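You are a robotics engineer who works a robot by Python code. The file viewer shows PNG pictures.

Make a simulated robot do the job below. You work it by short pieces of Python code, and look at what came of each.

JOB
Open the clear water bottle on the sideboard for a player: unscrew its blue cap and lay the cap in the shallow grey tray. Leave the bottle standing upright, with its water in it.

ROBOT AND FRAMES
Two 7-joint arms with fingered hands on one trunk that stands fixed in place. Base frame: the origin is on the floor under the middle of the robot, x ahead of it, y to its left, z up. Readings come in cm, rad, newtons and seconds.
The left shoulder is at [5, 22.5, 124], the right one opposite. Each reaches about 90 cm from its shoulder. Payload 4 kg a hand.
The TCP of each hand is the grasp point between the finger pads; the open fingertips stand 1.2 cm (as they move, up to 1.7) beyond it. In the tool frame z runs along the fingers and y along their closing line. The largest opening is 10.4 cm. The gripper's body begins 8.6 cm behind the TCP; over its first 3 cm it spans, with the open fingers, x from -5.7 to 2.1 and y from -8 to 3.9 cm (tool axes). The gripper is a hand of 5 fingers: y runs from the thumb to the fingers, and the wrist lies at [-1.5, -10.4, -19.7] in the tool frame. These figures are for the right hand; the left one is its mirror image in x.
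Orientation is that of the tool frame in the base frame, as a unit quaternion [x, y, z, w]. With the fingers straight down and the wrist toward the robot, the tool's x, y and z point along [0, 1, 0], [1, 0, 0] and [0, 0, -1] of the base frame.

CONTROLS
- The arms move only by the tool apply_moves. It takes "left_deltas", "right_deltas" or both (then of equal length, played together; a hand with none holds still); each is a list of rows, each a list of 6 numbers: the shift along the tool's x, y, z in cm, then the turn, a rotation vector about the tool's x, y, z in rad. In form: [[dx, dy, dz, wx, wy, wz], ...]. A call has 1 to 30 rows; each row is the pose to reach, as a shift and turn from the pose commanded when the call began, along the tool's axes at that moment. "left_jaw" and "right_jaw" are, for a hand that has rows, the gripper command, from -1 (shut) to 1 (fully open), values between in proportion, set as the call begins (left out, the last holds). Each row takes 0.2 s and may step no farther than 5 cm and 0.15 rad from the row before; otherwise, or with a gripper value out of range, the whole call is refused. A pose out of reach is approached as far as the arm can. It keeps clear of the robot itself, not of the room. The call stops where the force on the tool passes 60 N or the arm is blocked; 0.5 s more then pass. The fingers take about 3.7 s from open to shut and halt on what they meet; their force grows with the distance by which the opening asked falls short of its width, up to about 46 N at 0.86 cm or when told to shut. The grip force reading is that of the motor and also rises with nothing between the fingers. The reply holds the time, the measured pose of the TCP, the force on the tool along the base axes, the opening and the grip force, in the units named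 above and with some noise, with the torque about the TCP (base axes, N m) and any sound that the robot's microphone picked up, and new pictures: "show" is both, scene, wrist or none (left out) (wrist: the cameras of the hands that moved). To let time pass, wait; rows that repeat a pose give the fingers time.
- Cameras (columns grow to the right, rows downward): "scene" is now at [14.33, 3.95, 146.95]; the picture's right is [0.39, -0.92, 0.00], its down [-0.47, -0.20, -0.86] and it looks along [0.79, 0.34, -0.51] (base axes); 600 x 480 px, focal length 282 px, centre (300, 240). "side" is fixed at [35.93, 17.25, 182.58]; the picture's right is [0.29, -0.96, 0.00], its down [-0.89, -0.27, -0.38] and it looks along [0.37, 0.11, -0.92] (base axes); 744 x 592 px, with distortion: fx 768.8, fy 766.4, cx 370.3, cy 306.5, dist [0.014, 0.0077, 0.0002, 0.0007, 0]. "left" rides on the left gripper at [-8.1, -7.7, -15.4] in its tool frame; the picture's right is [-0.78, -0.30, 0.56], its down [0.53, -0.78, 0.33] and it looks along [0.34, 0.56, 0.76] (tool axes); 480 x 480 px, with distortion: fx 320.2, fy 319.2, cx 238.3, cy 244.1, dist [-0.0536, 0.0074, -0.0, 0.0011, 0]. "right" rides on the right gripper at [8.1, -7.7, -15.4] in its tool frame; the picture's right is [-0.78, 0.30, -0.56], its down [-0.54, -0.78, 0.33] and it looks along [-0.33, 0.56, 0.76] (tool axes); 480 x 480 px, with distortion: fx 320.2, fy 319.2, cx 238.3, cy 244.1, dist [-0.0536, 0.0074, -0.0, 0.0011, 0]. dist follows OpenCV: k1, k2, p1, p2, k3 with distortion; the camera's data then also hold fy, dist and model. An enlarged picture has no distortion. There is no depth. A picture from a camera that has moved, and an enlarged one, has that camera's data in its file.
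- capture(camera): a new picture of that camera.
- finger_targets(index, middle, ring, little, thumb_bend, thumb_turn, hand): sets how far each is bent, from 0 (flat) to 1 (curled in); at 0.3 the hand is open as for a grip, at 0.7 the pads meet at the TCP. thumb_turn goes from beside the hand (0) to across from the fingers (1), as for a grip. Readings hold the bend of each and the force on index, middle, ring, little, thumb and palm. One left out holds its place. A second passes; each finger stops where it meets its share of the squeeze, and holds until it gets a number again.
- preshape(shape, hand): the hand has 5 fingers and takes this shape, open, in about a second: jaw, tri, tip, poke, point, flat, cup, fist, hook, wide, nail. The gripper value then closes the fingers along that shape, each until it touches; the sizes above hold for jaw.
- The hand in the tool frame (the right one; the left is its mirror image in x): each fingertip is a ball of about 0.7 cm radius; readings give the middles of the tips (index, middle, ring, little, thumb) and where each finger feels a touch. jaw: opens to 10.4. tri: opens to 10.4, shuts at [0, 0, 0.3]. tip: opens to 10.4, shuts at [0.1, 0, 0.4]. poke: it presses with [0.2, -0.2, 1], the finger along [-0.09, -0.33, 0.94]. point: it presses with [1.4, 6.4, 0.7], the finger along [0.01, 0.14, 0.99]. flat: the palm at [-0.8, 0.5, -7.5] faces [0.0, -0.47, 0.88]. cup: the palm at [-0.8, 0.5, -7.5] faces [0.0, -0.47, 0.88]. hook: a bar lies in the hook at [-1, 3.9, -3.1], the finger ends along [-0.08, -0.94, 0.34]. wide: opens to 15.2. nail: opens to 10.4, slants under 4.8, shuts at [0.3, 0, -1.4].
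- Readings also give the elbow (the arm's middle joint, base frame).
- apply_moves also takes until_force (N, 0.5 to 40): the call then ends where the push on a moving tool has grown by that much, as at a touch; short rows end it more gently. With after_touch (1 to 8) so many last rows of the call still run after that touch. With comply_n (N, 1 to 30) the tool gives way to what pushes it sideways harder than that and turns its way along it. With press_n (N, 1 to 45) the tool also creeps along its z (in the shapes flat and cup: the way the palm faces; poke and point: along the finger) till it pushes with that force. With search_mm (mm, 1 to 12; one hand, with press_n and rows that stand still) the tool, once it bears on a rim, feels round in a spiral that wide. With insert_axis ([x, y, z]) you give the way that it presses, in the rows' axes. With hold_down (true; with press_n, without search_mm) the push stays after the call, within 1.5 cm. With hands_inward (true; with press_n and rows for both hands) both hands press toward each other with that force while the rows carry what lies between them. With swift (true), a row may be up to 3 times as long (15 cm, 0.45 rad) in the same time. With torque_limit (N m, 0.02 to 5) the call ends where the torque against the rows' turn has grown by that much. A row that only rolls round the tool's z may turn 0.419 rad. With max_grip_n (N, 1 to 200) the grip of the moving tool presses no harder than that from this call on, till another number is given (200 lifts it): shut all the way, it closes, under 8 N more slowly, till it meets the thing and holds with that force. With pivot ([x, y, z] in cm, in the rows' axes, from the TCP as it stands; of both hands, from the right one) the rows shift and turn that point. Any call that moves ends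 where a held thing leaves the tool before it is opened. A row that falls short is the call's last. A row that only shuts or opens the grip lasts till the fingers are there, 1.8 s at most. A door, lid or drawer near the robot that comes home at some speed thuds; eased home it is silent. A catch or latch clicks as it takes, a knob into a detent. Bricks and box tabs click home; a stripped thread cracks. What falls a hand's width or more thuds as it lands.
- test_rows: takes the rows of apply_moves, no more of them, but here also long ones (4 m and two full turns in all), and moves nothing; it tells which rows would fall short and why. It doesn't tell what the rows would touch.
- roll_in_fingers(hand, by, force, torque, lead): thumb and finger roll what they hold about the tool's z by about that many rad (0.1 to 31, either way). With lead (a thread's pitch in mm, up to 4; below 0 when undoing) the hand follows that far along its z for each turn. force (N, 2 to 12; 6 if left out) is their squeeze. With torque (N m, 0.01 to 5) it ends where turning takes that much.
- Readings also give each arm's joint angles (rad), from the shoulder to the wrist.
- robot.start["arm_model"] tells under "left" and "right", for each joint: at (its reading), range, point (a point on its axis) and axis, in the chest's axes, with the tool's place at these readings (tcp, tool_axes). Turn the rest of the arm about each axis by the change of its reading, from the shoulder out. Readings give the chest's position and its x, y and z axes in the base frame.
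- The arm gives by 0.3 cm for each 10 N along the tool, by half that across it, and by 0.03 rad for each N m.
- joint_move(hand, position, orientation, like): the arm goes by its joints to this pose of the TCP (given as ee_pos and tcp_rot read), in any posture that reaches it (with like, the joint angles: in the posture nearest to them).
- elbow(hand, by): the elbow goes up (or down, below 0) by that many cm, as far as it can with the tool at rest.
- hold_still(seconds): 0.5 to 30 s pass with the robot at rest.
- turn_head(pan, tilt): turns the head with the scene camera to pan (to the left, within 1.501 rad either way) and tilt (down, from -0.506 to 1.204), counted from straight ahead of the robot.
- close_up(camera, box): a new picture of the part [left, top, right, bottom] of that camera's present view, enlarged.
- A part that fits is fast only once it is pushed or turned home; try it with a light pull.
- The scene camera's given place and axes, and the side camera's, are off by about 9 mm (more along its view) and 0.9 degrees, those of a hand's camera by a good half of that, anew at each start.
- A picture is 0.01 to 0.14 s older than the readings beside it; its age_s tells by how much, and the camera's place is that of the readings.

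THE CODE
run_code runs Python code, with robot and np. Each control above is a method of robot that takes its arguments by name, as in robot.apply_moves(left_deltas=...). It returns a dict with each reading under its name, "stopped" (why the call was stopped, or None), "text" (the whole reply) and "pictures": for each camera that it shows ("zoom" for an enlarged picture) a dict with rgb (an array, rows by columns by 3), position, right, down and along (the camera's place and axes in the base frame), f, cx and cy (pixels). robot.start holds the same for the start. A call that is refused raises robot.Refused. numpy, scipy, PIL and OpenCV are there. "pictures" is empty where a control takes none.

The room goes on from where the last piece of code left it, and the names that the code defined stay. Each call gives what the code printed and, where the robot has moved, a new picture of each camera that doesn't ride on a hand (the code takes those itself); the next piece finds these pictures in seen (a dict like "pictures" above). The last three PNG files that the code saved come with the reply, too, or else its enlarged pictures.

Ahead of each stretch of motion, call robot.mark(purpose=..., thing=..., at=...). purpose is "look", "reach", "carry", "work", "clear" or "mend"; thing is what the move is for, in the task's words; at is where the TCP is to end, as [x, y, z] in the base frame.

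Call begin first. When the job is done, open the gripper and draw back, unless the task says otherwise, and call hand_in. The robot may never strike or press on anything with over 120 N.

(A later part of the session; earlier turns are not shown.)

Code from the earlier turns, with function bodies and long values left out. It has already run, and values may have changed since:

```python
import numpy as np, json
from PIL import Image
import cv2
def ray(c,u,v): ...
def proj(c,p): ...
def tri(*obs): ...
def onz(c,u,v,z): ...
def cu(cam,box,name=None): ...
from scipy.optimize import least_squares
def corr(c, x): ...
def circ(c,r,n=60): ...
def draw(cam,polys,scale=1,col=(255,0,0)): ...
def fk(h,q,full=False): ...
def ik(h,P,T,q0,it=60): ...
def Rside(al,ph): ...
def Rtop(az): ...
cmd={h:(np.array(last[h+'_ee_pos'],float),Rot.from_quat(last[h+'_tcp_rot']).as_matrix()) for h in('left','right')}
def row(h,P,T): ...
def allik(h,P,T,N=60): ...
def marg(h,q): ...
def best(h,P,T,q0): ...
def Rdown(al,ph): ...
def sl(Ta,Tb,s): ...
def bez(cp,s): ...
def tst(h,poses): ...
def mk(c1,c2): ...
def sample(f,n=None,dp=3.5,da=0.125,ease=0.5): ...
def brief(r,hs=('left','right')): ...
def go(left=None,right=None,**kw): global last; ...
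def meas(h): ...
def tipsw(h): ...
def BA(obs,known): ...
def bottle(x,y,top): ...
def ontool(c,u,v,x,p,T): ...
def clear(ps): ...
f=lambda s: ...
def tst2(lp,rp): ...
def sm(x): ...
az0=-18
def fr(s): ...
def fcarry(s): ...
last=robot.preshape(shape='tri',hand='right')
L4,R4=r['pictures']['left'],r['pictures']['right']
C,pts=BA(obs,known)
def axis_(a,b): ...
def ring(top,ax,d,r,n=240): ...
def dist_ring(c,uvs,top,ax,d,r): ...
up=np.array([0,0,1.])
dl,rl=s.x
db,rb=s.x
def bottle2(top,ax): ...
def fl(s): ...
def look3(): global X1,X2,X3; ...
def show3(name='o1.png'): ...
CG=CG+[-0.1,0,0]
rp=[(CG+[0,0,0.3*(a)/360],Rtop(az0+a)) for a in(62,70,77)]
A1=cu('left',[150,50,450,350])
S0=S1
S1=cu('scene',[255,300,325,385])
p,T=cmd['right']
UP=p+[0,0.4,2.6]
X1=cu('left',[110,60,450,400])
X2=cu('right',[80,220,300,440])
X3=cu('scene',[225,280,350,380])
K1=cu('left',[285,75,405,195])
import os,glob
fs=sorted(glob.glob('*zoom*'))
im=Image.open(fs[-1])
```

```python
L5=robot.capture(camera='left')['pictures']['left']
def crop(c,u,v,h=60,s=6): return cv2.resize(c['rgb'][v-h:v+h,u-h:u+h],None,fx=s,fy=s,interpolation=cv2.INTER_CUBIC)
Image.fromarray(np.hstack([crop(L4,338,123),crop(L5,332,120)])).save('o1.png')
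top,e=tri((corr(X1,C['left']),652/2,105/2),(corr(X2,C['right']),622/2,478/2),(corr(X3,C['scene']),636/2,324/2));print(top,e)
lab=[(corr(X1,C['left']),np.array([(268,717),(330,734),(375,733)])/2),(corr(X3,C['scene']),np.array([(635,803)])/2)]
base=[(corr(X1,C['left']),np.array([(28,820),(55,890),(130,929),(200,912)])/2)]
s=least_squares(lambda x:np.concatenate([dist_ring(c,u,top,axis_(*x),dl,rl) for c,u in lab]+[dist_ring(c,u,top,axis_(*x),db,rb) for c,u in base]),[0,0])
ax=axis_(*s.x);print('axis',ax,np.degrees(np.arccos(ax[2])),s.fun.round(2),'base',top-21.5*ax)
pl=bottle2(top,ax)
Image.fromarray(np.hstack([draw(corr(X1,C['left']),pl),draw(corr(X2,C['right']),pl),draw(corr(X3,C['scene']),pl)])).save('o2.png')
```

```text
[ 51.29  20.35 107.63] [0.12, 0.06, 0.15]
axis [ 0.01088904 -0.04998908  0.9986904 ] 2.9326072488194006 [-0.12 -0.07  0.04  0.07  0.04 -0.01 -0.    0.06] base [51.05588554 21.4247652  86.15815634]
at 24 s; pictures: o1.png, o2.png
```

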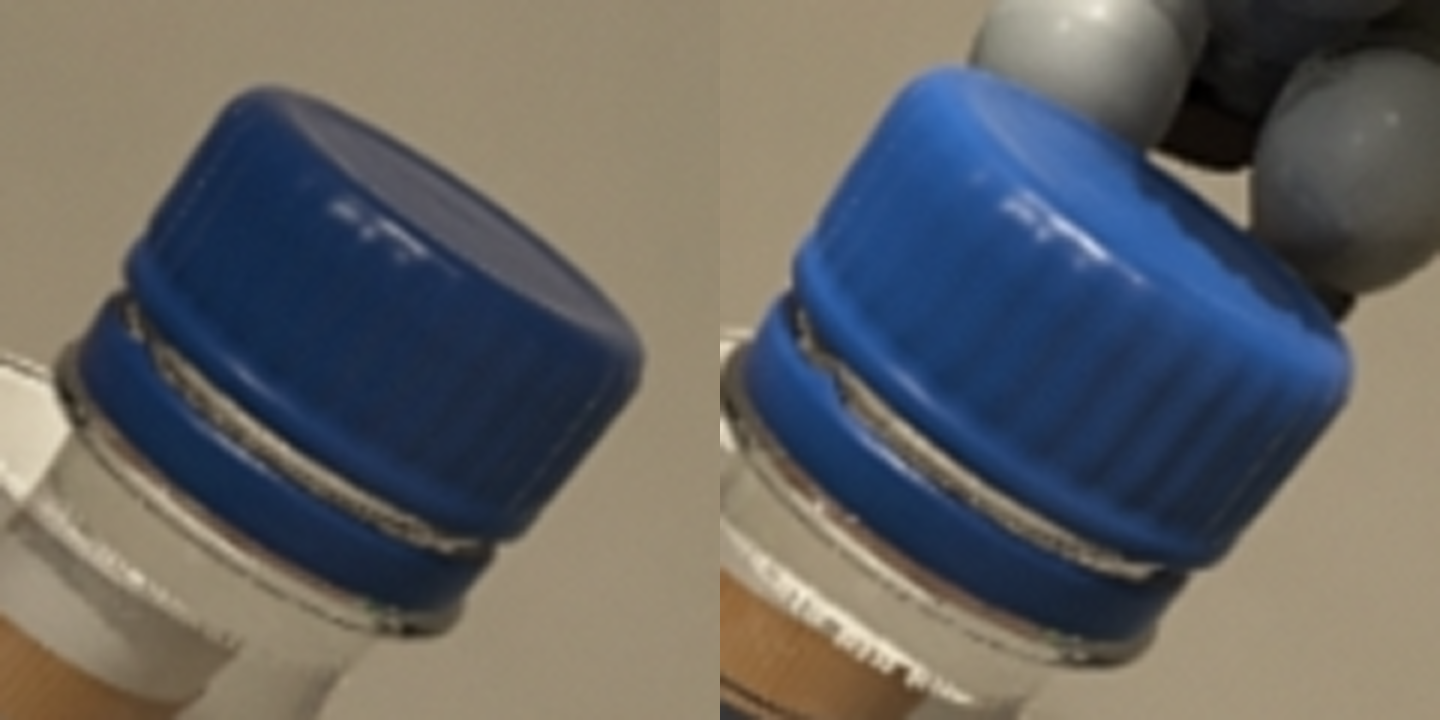

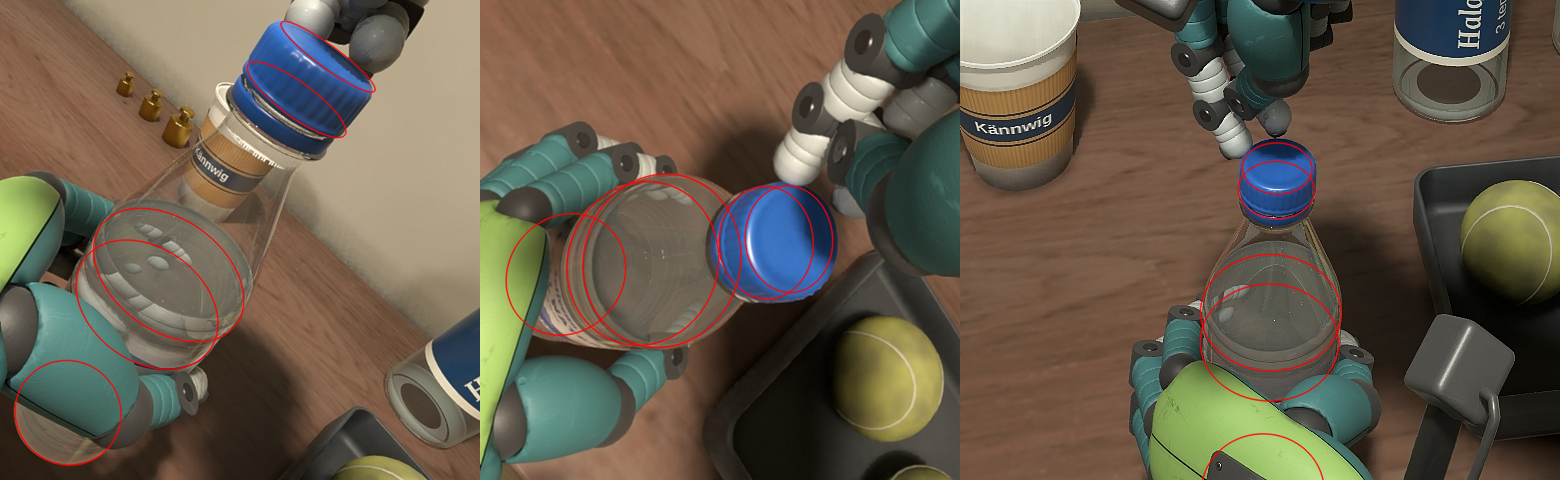

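```python
def RsR(zaz,ph):  # right hand, thumb up, z at azimuth zaz pitched down by ph ; ph=90 equals Rtop(zaz-90)
    return Rside(zaz,ph)@np.diag([-1,-1,1.])
print(np.abs(RsR(149,90)-Rtop(59)).max())
cc=np.array([51.2,21.4,106.9]);p,T=cmd['right']
for nm,Rf,azs in(('up',RsR,(90,105,120,135,150,165)),('down',Rside,(60,75,90,105))):
  for za in azs:
    for ph in (10,25):
        Tt=Rf(za,ph)
        q,e=ik('right',cc,Tt,last['right_joint angles'],200);J=fk('right',q,True)[2]
        print(nm,za,ph,q.round(2),round(e,3),J[3].round(0),J[5].round(0),tst('right',[(p+[0,0,3],T),(cc-3*Tt[:,2]+[0,0,2],Tt),(cc,Tt)])[:150])
```

```text
2.220446049250313e-16
up 90 10 [ 0.65  0.15 -0.98  1.79  0.25 -0.6   1.85] 0.0 [ 27. -26.  97.] [ 41.   2. 109.] every row is in reach
up 90 25 [ 0.93  0.2  -1.17  1.82  0.33 -0.85  1.95] 0.0 [ 33. -28. 104.] [ 41.   3. 114.] every row is in reach
up 105 10 [ 0.87  0.25 -1.13  1.65  0.95 -0.37  1.41] 0.0 [ 32. -29. 103.] [ 46.  -0. 109.] every row is in reach
up 105 25 [ 1.05  0.26 -1.23  1.69  0.83 -0.59  1.55] 0.0 [ 35. -30. 107.] [ 46.   1. 114.] every row is in reach
up 120 10 [ 0.92  0.19 -1.07  1.43  1.81 -0.55  0.54] 0.0 [ 33. -28. 104.] [ 52.  -1. 109.] every row is in reach
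up 120 25 [ 1.09  0.23 -1.21  1.49  1.54 -0.59  0.81] 0.0 [ 36. -29. 109.] [ 51.   0. 114.] every row is in reach
up 135 10 [ 0.99  0.08 -1.02  1.14  2.11 -0.9   0.19] 0.0 [ 35. -23. 106.] [ 58.   0. 109.] every row is in reach
up 135 25 [ 1.11  0.12 -1.12  1.23  1.93 -0.87  0.31] 0.0 [ 37. -25. 109.] [ 57.   1. 114.] every row is in reach
up 150 10 [ 1.12 -0.1  -1.02  0.73  2.26 -1.28 -0.05] 0.0 [ 37. -17. 110.] [ 63.   3. 109.] every row is in reach
up 150 25 [ 1.19 -0.04 -1.09  0.87  2.12 -1.2  -0.02] 0.0 [ 38. -19. 112.] [ 62.   3. 114.] every row is in reach
up 165 10 [ 1.3  -0.37 -0.98  0.12  2.26 -1.69 -0.31] 0.063 [ 36.  -8. 116.] [ 66.   5. 109.] right hand would fall short: row 2, 3 (row 2: the arm is stretched; short by 0.8 cm and 0.367 rad; no clear posture reaches the last pose from here; i
up 165 25 [ 1.38 -0.38 -1.19  0.12  2.31 -1.63 -0.43] 0.014 [ 36.  -8. 119.] [ 66.   6. 114.] right hand would fall short: row 2, 3 (row 2: joint 2 at its end (1 is at the shoulder); short by 0.4 cm and 0.175 rad; no clear posture reaches the l
down 60 10 [ 1.64  0.22 -2.02  1.52  0.63  0.51 -0.55] 0.0 [ 40. -28. 125.] [ 51.  -0. 112.] every row is in reach
down 60 25 [ 1.21  0.22 -1.3   1.48  2.03 -0.74 -2.19] 0.0 [ 38. -28. 112.] [ 52.   1. 117.] every row is in reach
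down 75 10 [ 1.78  0.02 -2.33  1.25  0.75  1.01 -0.53] 0.0 [ 40. -22. 130.] [ 56.   0. 112.] every row is in reach
down 75 25 [ 1.16  0.1  -1.13  1.23  2.12 -1.14 -2.45] 0.0 [ 37. -24. 111.] [ 57.   2. 117.] every row is in reach
down 90 10 [ 1.09 -0.06 -0.94  0.9   2.21 -1.5  -2.89] 0.0 [ 36. -19. 109.] [ 62.   2. 112.] every row is in reach
down 90 25 [ 1.21 -0.06 -1.06  0.9   2.16 -1.51 -2.68] 0.0 [ 38. -19. 113.] [ 62.   4. 117.] every row is in reach
down 105 10 [ 1.14 -0.36 -0.31  0.46  1.58 -2.01 -3.  ] 0.053 [ 35. -10. 112.] [ 65.   5. 112.] right hand would fall short: row 3 (row 3: joint 6, 7 at its end (1 is at the shoulder); short by 3.0 cm and 0.017 rad; no clear posture reaches the l
down 105 25 [ 1.32 -0.39 -0.52  0.27  1.61 -1.99 -3.  ] 0.007 [ 36.  -8. 118.] [ 66.   7. 117.] right hand would fall short: row 3 (row 3: the arm would meet the robot's body; short by 1.0 cm and 0.0 rad; another posture of the arm reaches the la
at 24 s; pictures: scene, side
```

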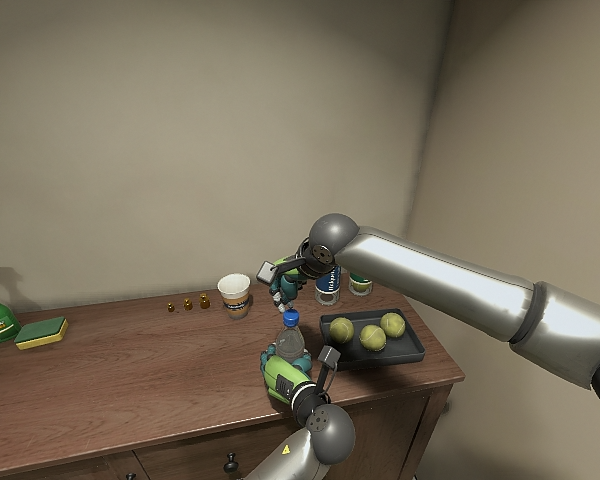

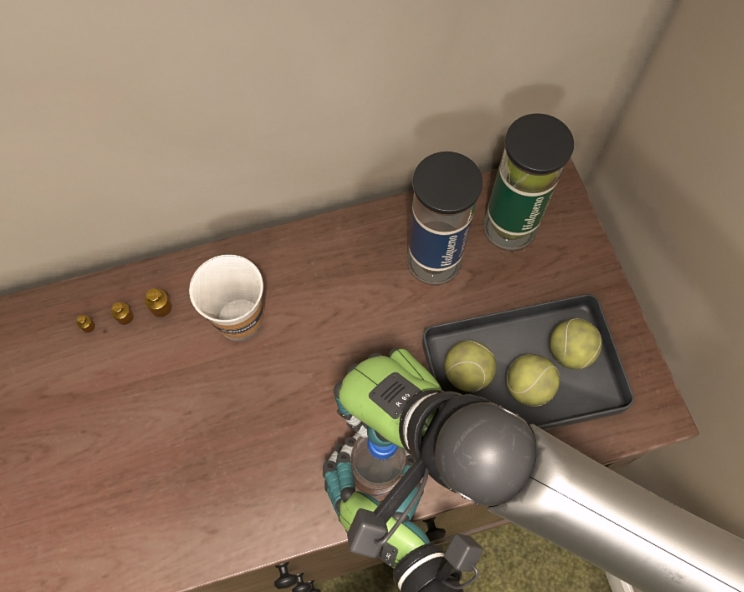

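```python
p,T=cmd['right'];UP=p+[0,0.2,2.8]
za0=112;ph0=15
TS=RsR(za0,ph0);hs=RsR(za0,0)[:,2]
PS=cc-4.0*hs+[0,0,0.6]
robot.mark(purpose='mend',thing='blue cap',at=[float(v) for v in PS])
r=go(right=[(p+[0,0.2,1.2],T),(UP,T)])
assert r['stopped'] is None
last=robot.preshape(shape='tip',hand='right');brief(last)
azn=np.degrees(np.arctan2(T[1,1],T[0,1]))+90
fr2=lambda s:(bez([UP,UP+[1.5,-4,0.5],PS+[0.6,-1.5,2],PS],s),RsR(azn+(za0-azn)*s,90+(ph0-90)*s))
rp=sample(fr2,n=15)
pl0,Tl0=cmd['left'];TW=Rside(8,20);W=np.array([51.15,21.35,95.0])
lp=[(pl0,Tl0)]*7+[(pl0+(W-pl0)*s,sl(Tl0,TW,s)) for s in(.1,.3,.55,.8,.95,1,1,1)]
t=tst2(lp+[(W,TW)]*3,rp+[(cc,TS),(cc,RsR(135,ph0)),(cc,RsR(155,ph0))]);print(t)
if t.startswith('every'):
    r=go(left=lp,right=rp,left_jaw=0.55,right_jaw=0.0)
    X1=cu('left',[130,60,470,400]);X2=cu('right',[60,160,360,460]);X3=cu('scene',[225,280,350,380]);X4=cu('side',[310,390,470,518])
    pl=bottle2(np.array([51.15,21.35,107.5]),up)
    Image.fromarray(np.hstack([draw(corr(X1,C['left']),pl,2),draw(corr(X2,C['right']),pl,2)])).save('o1.png')
    Image.fromarray(draw(corr(X3,C['scene']),pl,2)).save('s1.png')
    Image.fromarray(draw(corr(X4,C['side']),pl,1)).save('s2.png')
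```

```text
t 25.1 stopped None
right {'ee_pos': [52.39, 21.89, 110.72], 'tcp_rot': [0.265, 0.964, 0.002, 0.0], 'contact_force': [-0.3, -0.1, -0.1], 'torque': [0.03, 0.0, -0.01], 'gripper_width': 0.03, 'grasp_force': 2.9, 'shape': 'tri', 'bend': [0.72, 0.72, 1.0, 1.0, 0.71, 1.0], 'finger forces': [0.0, 0.1, 0.0, 0.1, 0.1, 0.0], 'fingertips': [[1.04, 0.22, -0.03], [-0.96, 0.38, 0.04], [-2.52, -0.51, -6.59], [-3.78, -0.6, -7.05], [0.13, 1.26, -0.31]], 'joint angles': [1.616, -0.028, -1.438, 1.339, 1.363, -1.096, 0.375], 'elbow': [39.78, -19.65, 125.77]}
{"right joints allow a turn about the tool's z of": [1.396, -1.222]}
t 26.0 stopped None
left {'ee_pos': [53.32, 20.8, 95.03], 'tcp_rot': [-0.05, 0.849, 0.048, 0.525], 'contact_force': [0.4, 0.1, -4.8], 'torque': [-0.02, -0.08, 0.0], 'gripper_width': 3.92, 'grasp_force': 45.7, 'shape': 'jaw', 'bend': [0.55, 0.51, 0.49, 0.51, 0.58, 1.0], 'finger forces': [23.1, 9.3, 6.8, 3.9, 41.1, 0.0], 'fingertips': [[-0.58, 2.75, 0.3], [1.17, 3.22, 0.27], [2.83, 3.5, -0.02], [4.16, 3.39, -1.15], [-0.15, -2.41, 0.22]], 'touch': [[-0.47, 2.31, 0.03], [1.23, 2.86, 0.09], [2.8, 3.1, 0.04], [4.12, 2.95, -1.14], [0.04, -2.26, -0.47]], 'joint angles': [0.154, 0.134, -0.574, 1.963, -1.011, -1.651, 2.386], 'elbow': [12.24, 26.09, 89.64]}
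right {'ee_pos': [52.4, 21.89, 110.72], 'tcp_rot': [0.266, 0.964, 0.002, 0.0], 'contact_force': [-0.4, 0.9, 0.0], 'torque': [-0.02, 0.0, -0.01], 'gripper_width': 8.9, 'grasp_force': 0.1, 'shape': 'tip', 'bend': [0.32, 0.91, 0.96, 0.97, 0.36, 1.0], 'finger forces': [0.1, 0.0, 0.0, 0.0, 0.0, 0.0], 'fingertips': [[0.57, 5.74, 0.2], [-1.02, -0.3, -4.4], [-2.46, -0.76, -5.7], [-3.51, -0.84, -6.43], [-0.28, -5.86, 0.1]], 'joint angles': [1.616, -0.028, -1.438, 1.339, 1.361, -1.096, 0.375], 'elbow': [39.78, -19.65, 125.77]}
{}
every row is in reach
left fingertips at the last pose, as now bent (base frame): [[51.2, 24.0, 95.7], [50.5, 24.4, 94.2], [49.6, 24.6, 92.7], [48.0, 24.3, 91.8], [51.6, 18.9, 95.2]]
right fingertips at the last pose, as now bent (base frame): [[53.6, 26.8, 107.0], [55.5, 19.0, 107.1], [56.4, 18.0, 105.9], [57.2, 17.7, 105.0], [48.7, 15.9, 106.7]]
t 29.9 stopped None
left {'ee_pos': [51.02, 21.32, 95.21], 'tcp_rot': [-0.051, 0.818, 0.045, 0.571], 'contact_force': [0.1, 0.9, -0.6], 'torque': [0.02, -0.02, 0.0], 'gripper_width': 7.71, 'grasp_force': 0.1, 'shape': 'jaw', 'bend': [0.39, 0.39, 0.39, 0.39, 0.41, 0.99], 'finger forces': [0.1, 0.0, 0.1, 0.1, 0.1, 0.1], 'fingertips': [[-0.6, 4.74, 0.34], [1.09, 4.8, 0.35], [2.78, 4.75, -0.02], [4.36, 4.77, -1.51], [-0.02, -4.84, 0.16]], 'joint angles': [0.07, 0.178, -0.602, 2.016, -1.093, -1.604, 2.512], 'elbow': [8.91, 27.59, 89.71]}
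right {'ee_pos': [52.82, 17.59, 107.42], 'tcp_rot': [0.445, 0.657, 0.341, -0.504], 'contact_force': [0.5, 0.5, -0.1], 'torque': [0.0, -0.03, -0.01], 'gripper_width': 5.0, 'grasp_force': 0.2, 'shape': 'tip', 'bend': [0.5, 0.93, 0.95, 0.96, 0.51, 1.0], 'finger forces': [0.0, 0.0, 0.1, 0.0, 0.0, 0.1], 'fingertips': [[0.05, 3.26, 0.4], [-0.93, -0.42, -4.71], [-2.5, -0.63, -5.45], [-3.66, -0.8, -6.11], [0.02, -3.4, 0.31]], 'joint angles': [0.993, 0.34, -1.162, 1.59, 1.517, -0.433, 0.916], 'elbow': [33.68, -32.59, 106.23]}
{"left joints allow a turn about the tool's z of": [6.283, -0.873], "right joints allow a turn about the tool's z of": [2.618, 0.0]}
at 30 s; pictures: scene, side, o1.png, s1.png, s2.png
```

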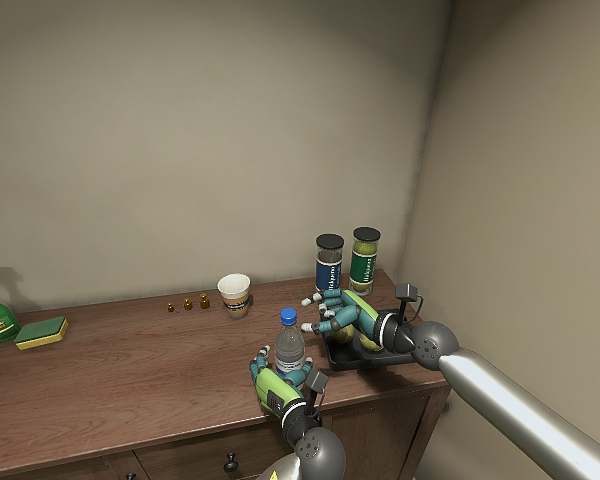

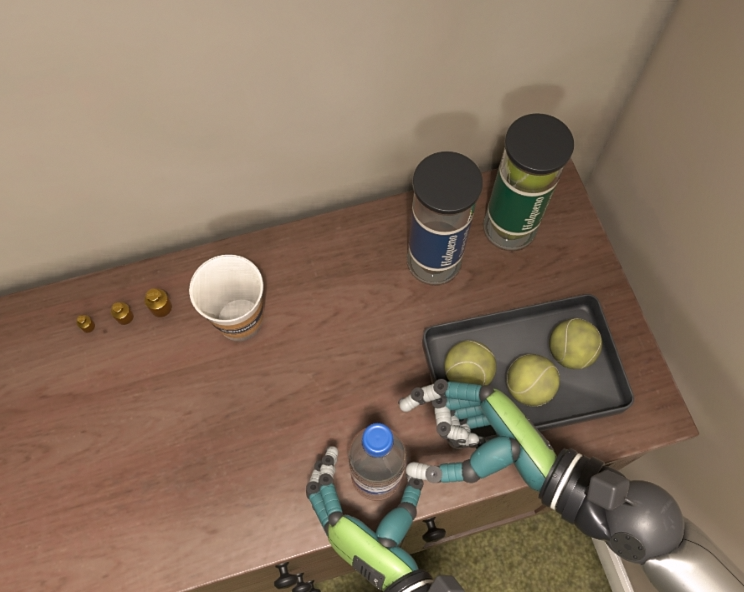

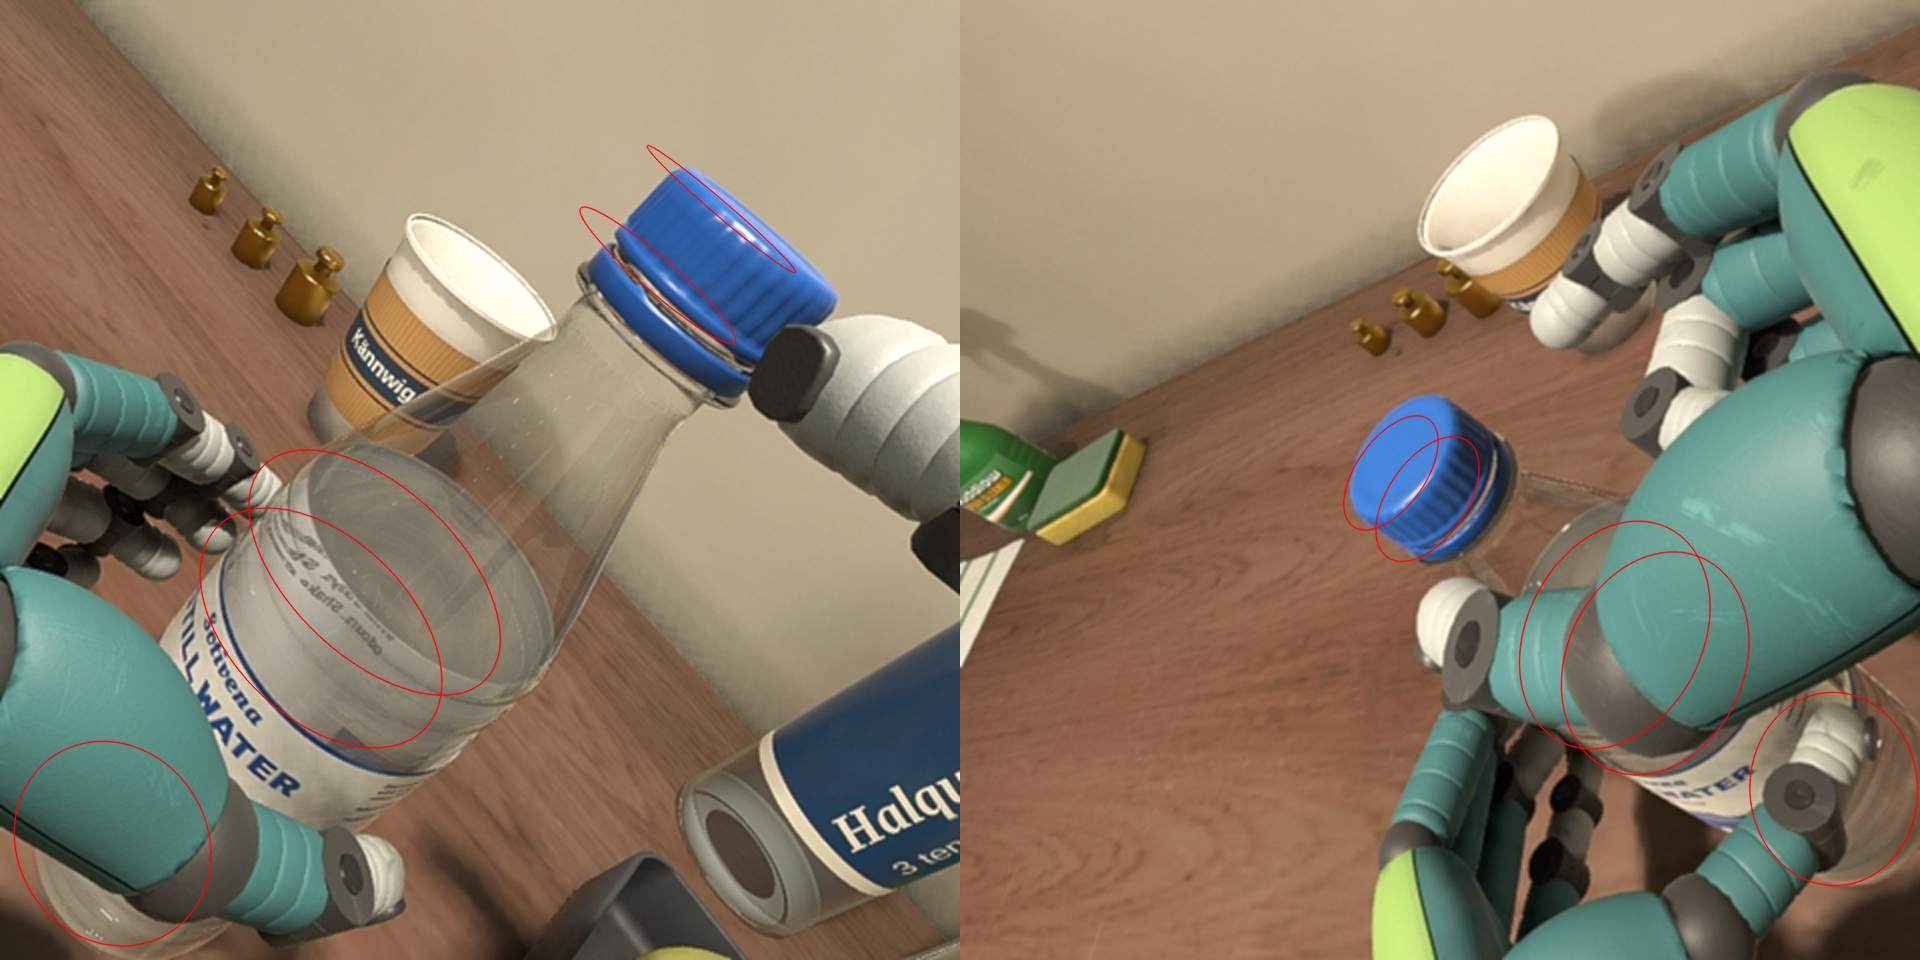

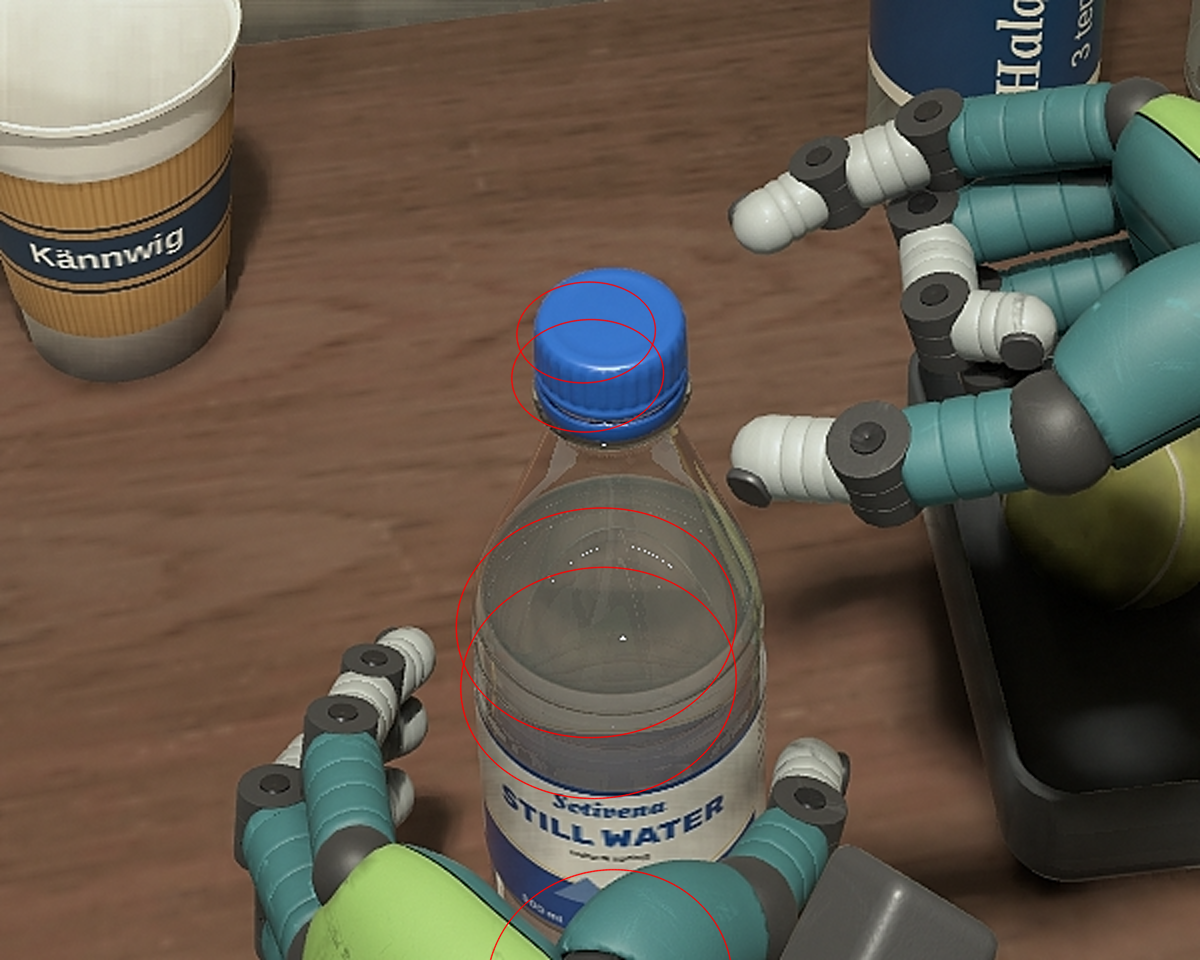

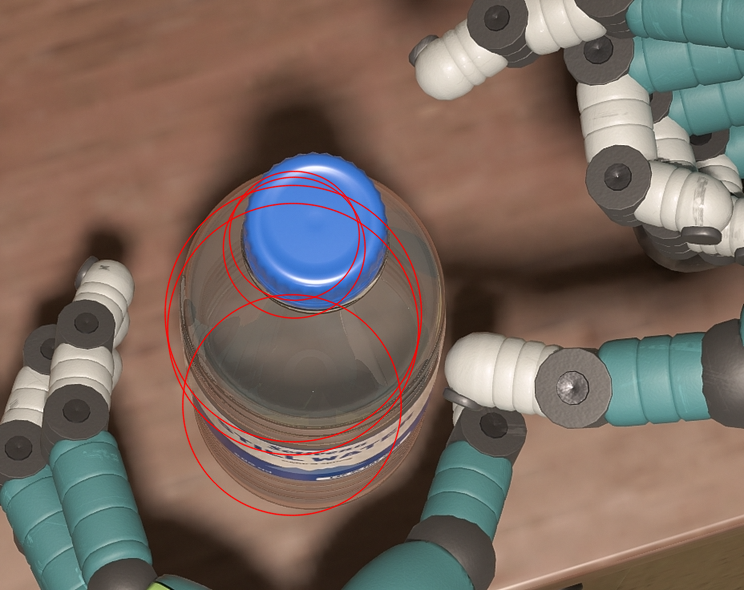

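```python
top,e=tri((corr(X1,C['left']),762/2,232/2),(corr(X2,C['right']),(1403-960)/2,456/2),(corr(X3,C['scene']),610/2,318/2),(corr(X4,C['side']),317,220));print(top,e)
hw=Rside(8,0)[:,2]
W=np.array([top[0],top[1],95.0])+0.2*hw
cc=np.array([top[0],top[1],top[2]-0.68])
tipc=np.array([0.03,-0.03,0.33])
PP=cc-TS@tipc+[0,0,0.05]
pl0=cmd['left'][0];pr0=cmd['right'][0]
robot.mark(purpose='reach',thing='blue cap',at=[float(v) for v in PP])
r=go(left=[(W,TW)]*7,right=[(pr0+(PP-pr0)*s,TS) for s in(.06,.2,.4,.6,.8,.94,1)],left_jaw=-1,max_grip_n=200);print(W,PP)
def look4(top):
    global X1,X2,X3,X4
    X1=cu('left',[240,30,480,270]);X2=cu('right',[130,220,330,420]);X3=cu('scene',[250,290,330,354]);X4=cu('side',[310,390,470,518])
    pl=bottle2(top,up)[:1]
    Image.fromarray(np.hstack([draw(corr(X1,C['left']),pl,2),draw(corr(X2,C['right']),pl,2)])).save('o1.png')
    Image.fromarray(np.hstack([cv2.resize(draw(corr(X3,C['scene']),pl,1),(738,590)),draw(corr(X4,C['side']),pl,1)])).save('s1.png')
look4(top)
```

```text
[ 51.58  20.95 107.53] [0.09, 0.05, 0.05, 0.01]
t 31.7 stopped None
left {'ee_pos': [51.69, 20.96, 95.2], 'tcp_rot': [-0.051, 0.818, 0.046, 0.571], 'contact_force': [-0.1, 0.2, -1.0], 'torque': [0.04, 0.02, -0.05], 'gripper_width': 4.22, 'grasp_force': 46.3, 'shape': 'jaw', 'bend': [0.5, 0.49, 0.5, 0.55, 0.55, 0.99], 'finger forces': [24.8, 12.4, 5.4, 0.0, 43.3, 0.0], 'fingertips': [[-0.58, 3.42, 0.43], [1.11, 3.44, 0.4], [2.79, 3.39, 0.02], [4.28, 2.88, -1.18], [-0.18, -3.14, 0.31]], 'touch': [[-0.6, 3.04, 0.36], [1.11, 3.02, 0.34], [2.67, 2.97, 0.14], None, [-0.08, -2.79, 0.27]], 'joint angles': [0.086, 0.166, -0.602, 1.995, -1.094, -1.6, 2.51], 'elbow': [9.71, 27.07, 89.34]}
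right {'ee_pos': [51.83, 20.47, 106.92], 'tcp_rot': [0.445, 0.657, 0.34, -0.504], 'contact_force': [-0.4, -0.3, 0.3], 'torque': [0.0, 0.01, 0.02], 'gripper_width': 5.0, 'grasp_force': 0.1, 'shape': 'tip', 'bend': [0.5, 0.93, 0.95, 0.96, 0.51, 1.0], 'finger forces': [0.0, 0.1, 0.1, 0.0, 0.0, 0.0], 'fingertips': [[0.05, 3.26, 0.4], [-0.93, -0.42, -4.71], [-2.5, -0.63, -5.45], [-3.66, -0.8, -6.11], [0.02, -3.4, 0.31]], 'joint angles': [0.993, 0.279, -1.19, 1.571, 1.4, -0.41, 1.019], 'elbow': [33.85, -30.25, 105.82]}
{"left joints allow a turn about the tool's z of": [6.283, -0.873], "right joints allow a turn about the tool's z of": [2.443, 0.0]}
[51.77805361 20.97783462 95.        ] [ 51.7301321   20.65849404 106.95643251]
at 32 s; pictures: scene, side, o1.png, s1.png
```

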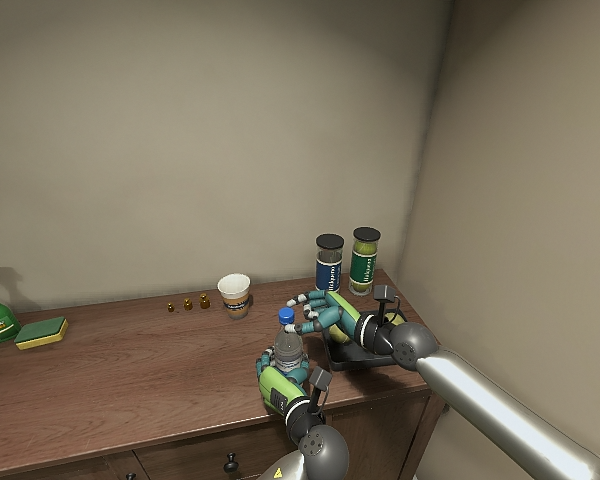

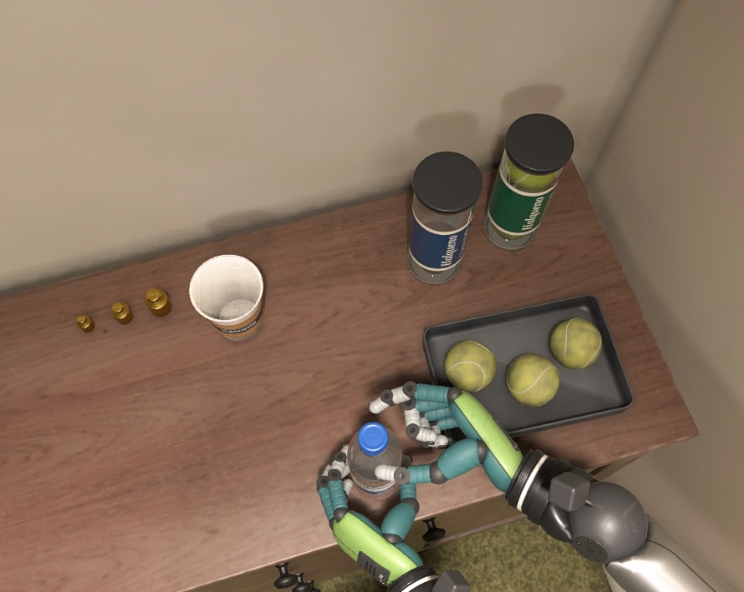

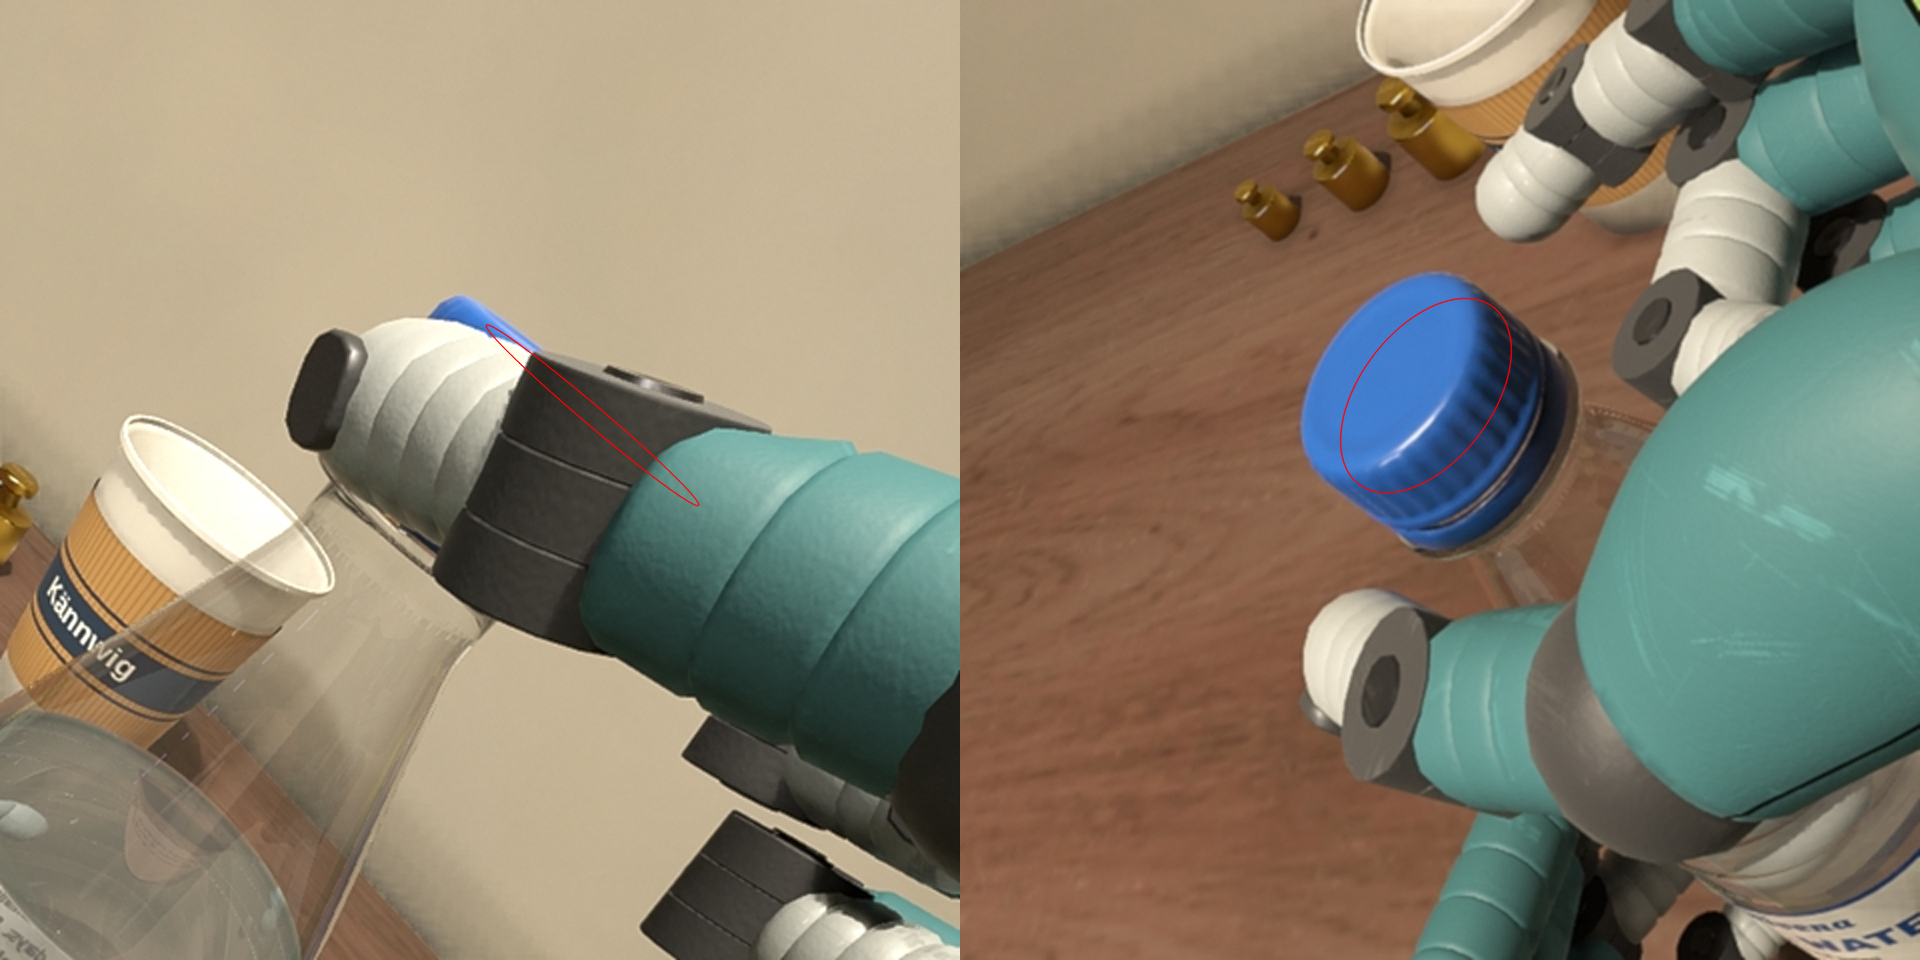

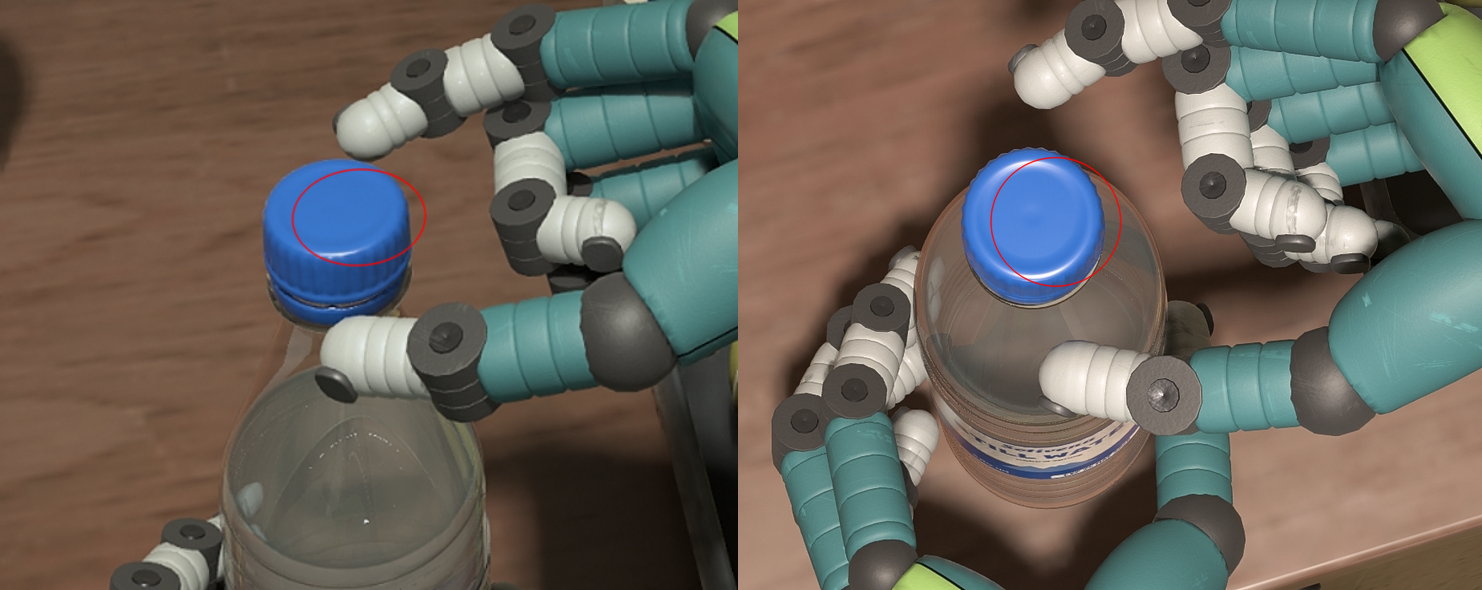

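```python
top,e=tri((corr(X2,C['right']),(1391-960)/2,370/2),(corr(X3,C['scene']),337*600/738,207*600/738),(corr(X4,C['side']),1033-738,216));print(top,e)
cc=np.array([top[0],top[1],top[2]-0.68])
err=meas('right')[0]-cmd['right'][0]
PP=cc-TS@tipc+0.1*hs-err*0.7
robot.mark(purpose='reach',thing='blue cap',at=[float(v) for v in PP])
r=go(right=[(PP,TS)]*6,right_jaw=-1,max_grip_n=200);print(PP);brief(last,['left'])
look4(top)
```

```text
[ 51.54  21.44 107.62] [0.08, 0.06, 0.03]
t 33.3 stopped None
right {'ee_pos': [51.5, 21.42, 106.93], 'tcp_rot': [0.444, 0.657, 0.34, -0.505], 'contact_force': [-2.7, 3.6, 0.6], 'mean force': [-0.45, 0.56, 0.02], 'torque': [0.06, -0.04, 0.2], 'gripper_width': 2.6, 'grasp_force': 45.6, 'shape': 'tip', 'bend': [0.67, 0.96, 0.97, 0.98, 0.62, 1.0], 'finger forces': [31.1, 21.8, 0.0, 0.1, 37.8, 0.0], 'fingertips': [[0.22, 1.35, 0.09], [-0.89, -0.23, -5.33], [-2.49, -0.72, -5.86], [-3.6, -0.82, -6.4], [0.2, -1.13, -0.04]], 'touch': [[0.18, 1.52, -0.56], [-0.86, 0.66, -2.79], None, None, [0.26, -0.89, -0.5]], 'joint angles': [0.995, 0.258, -1.196, 1.564, 1.367, -0.41, 1.047], 'elbow': [34.21, -29.47, 106.07]}
{"right joints allow a turn about the tool's z of": [2.443, 0.0]}
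[ 51.5827639   21.37315825 107.02193527]
t 33.3 stopped None
left {'ee_pos': [51.76, 20.72, 95.34], 'tcp_rot': [-0.048, 0.818, 0.047, 0.572], 'contact_force': [3.0, -3.4, 4.2], 'mean force': [0.71, -0.83, 0.24], 'torque': [0.23, 0.12, -0.21], 'gripper_width': 3.86, 'grasp_force': 45.8, 'shape': 'jaw', 'bend': [0.51, 0.5, 0.5, 0.55, 0.58, 1.0], 'finger forces': [23.5, 12.3, 7.4, 0.0, 46.5, 0.0], 'fingertips': [[-0.74, 3.12, 0.32], [1.06, 3.3, 0.37], [2.79, 3.39, 0.02], [4.28, 2.88, -1.18], [0.17, -3.38, 0.33]], 'touch': [[-0.67, 2.81, 0.43], [1.23, 2.93, 0.39], [2.81, 2.85, 0.07], None, [0.24, -2.98, 0.28]], 'joint angles': [0.089, 0.164, -0.604, 1.991, -1.098, -1.599, 2.506], 'elbow': [9.67, 26.96, 89.8]}
{"right joints allow a turn about the tool's z of": [2.443, 0.0]}
at 33 s; pictures: scene, side, o1.png, s1.png
```

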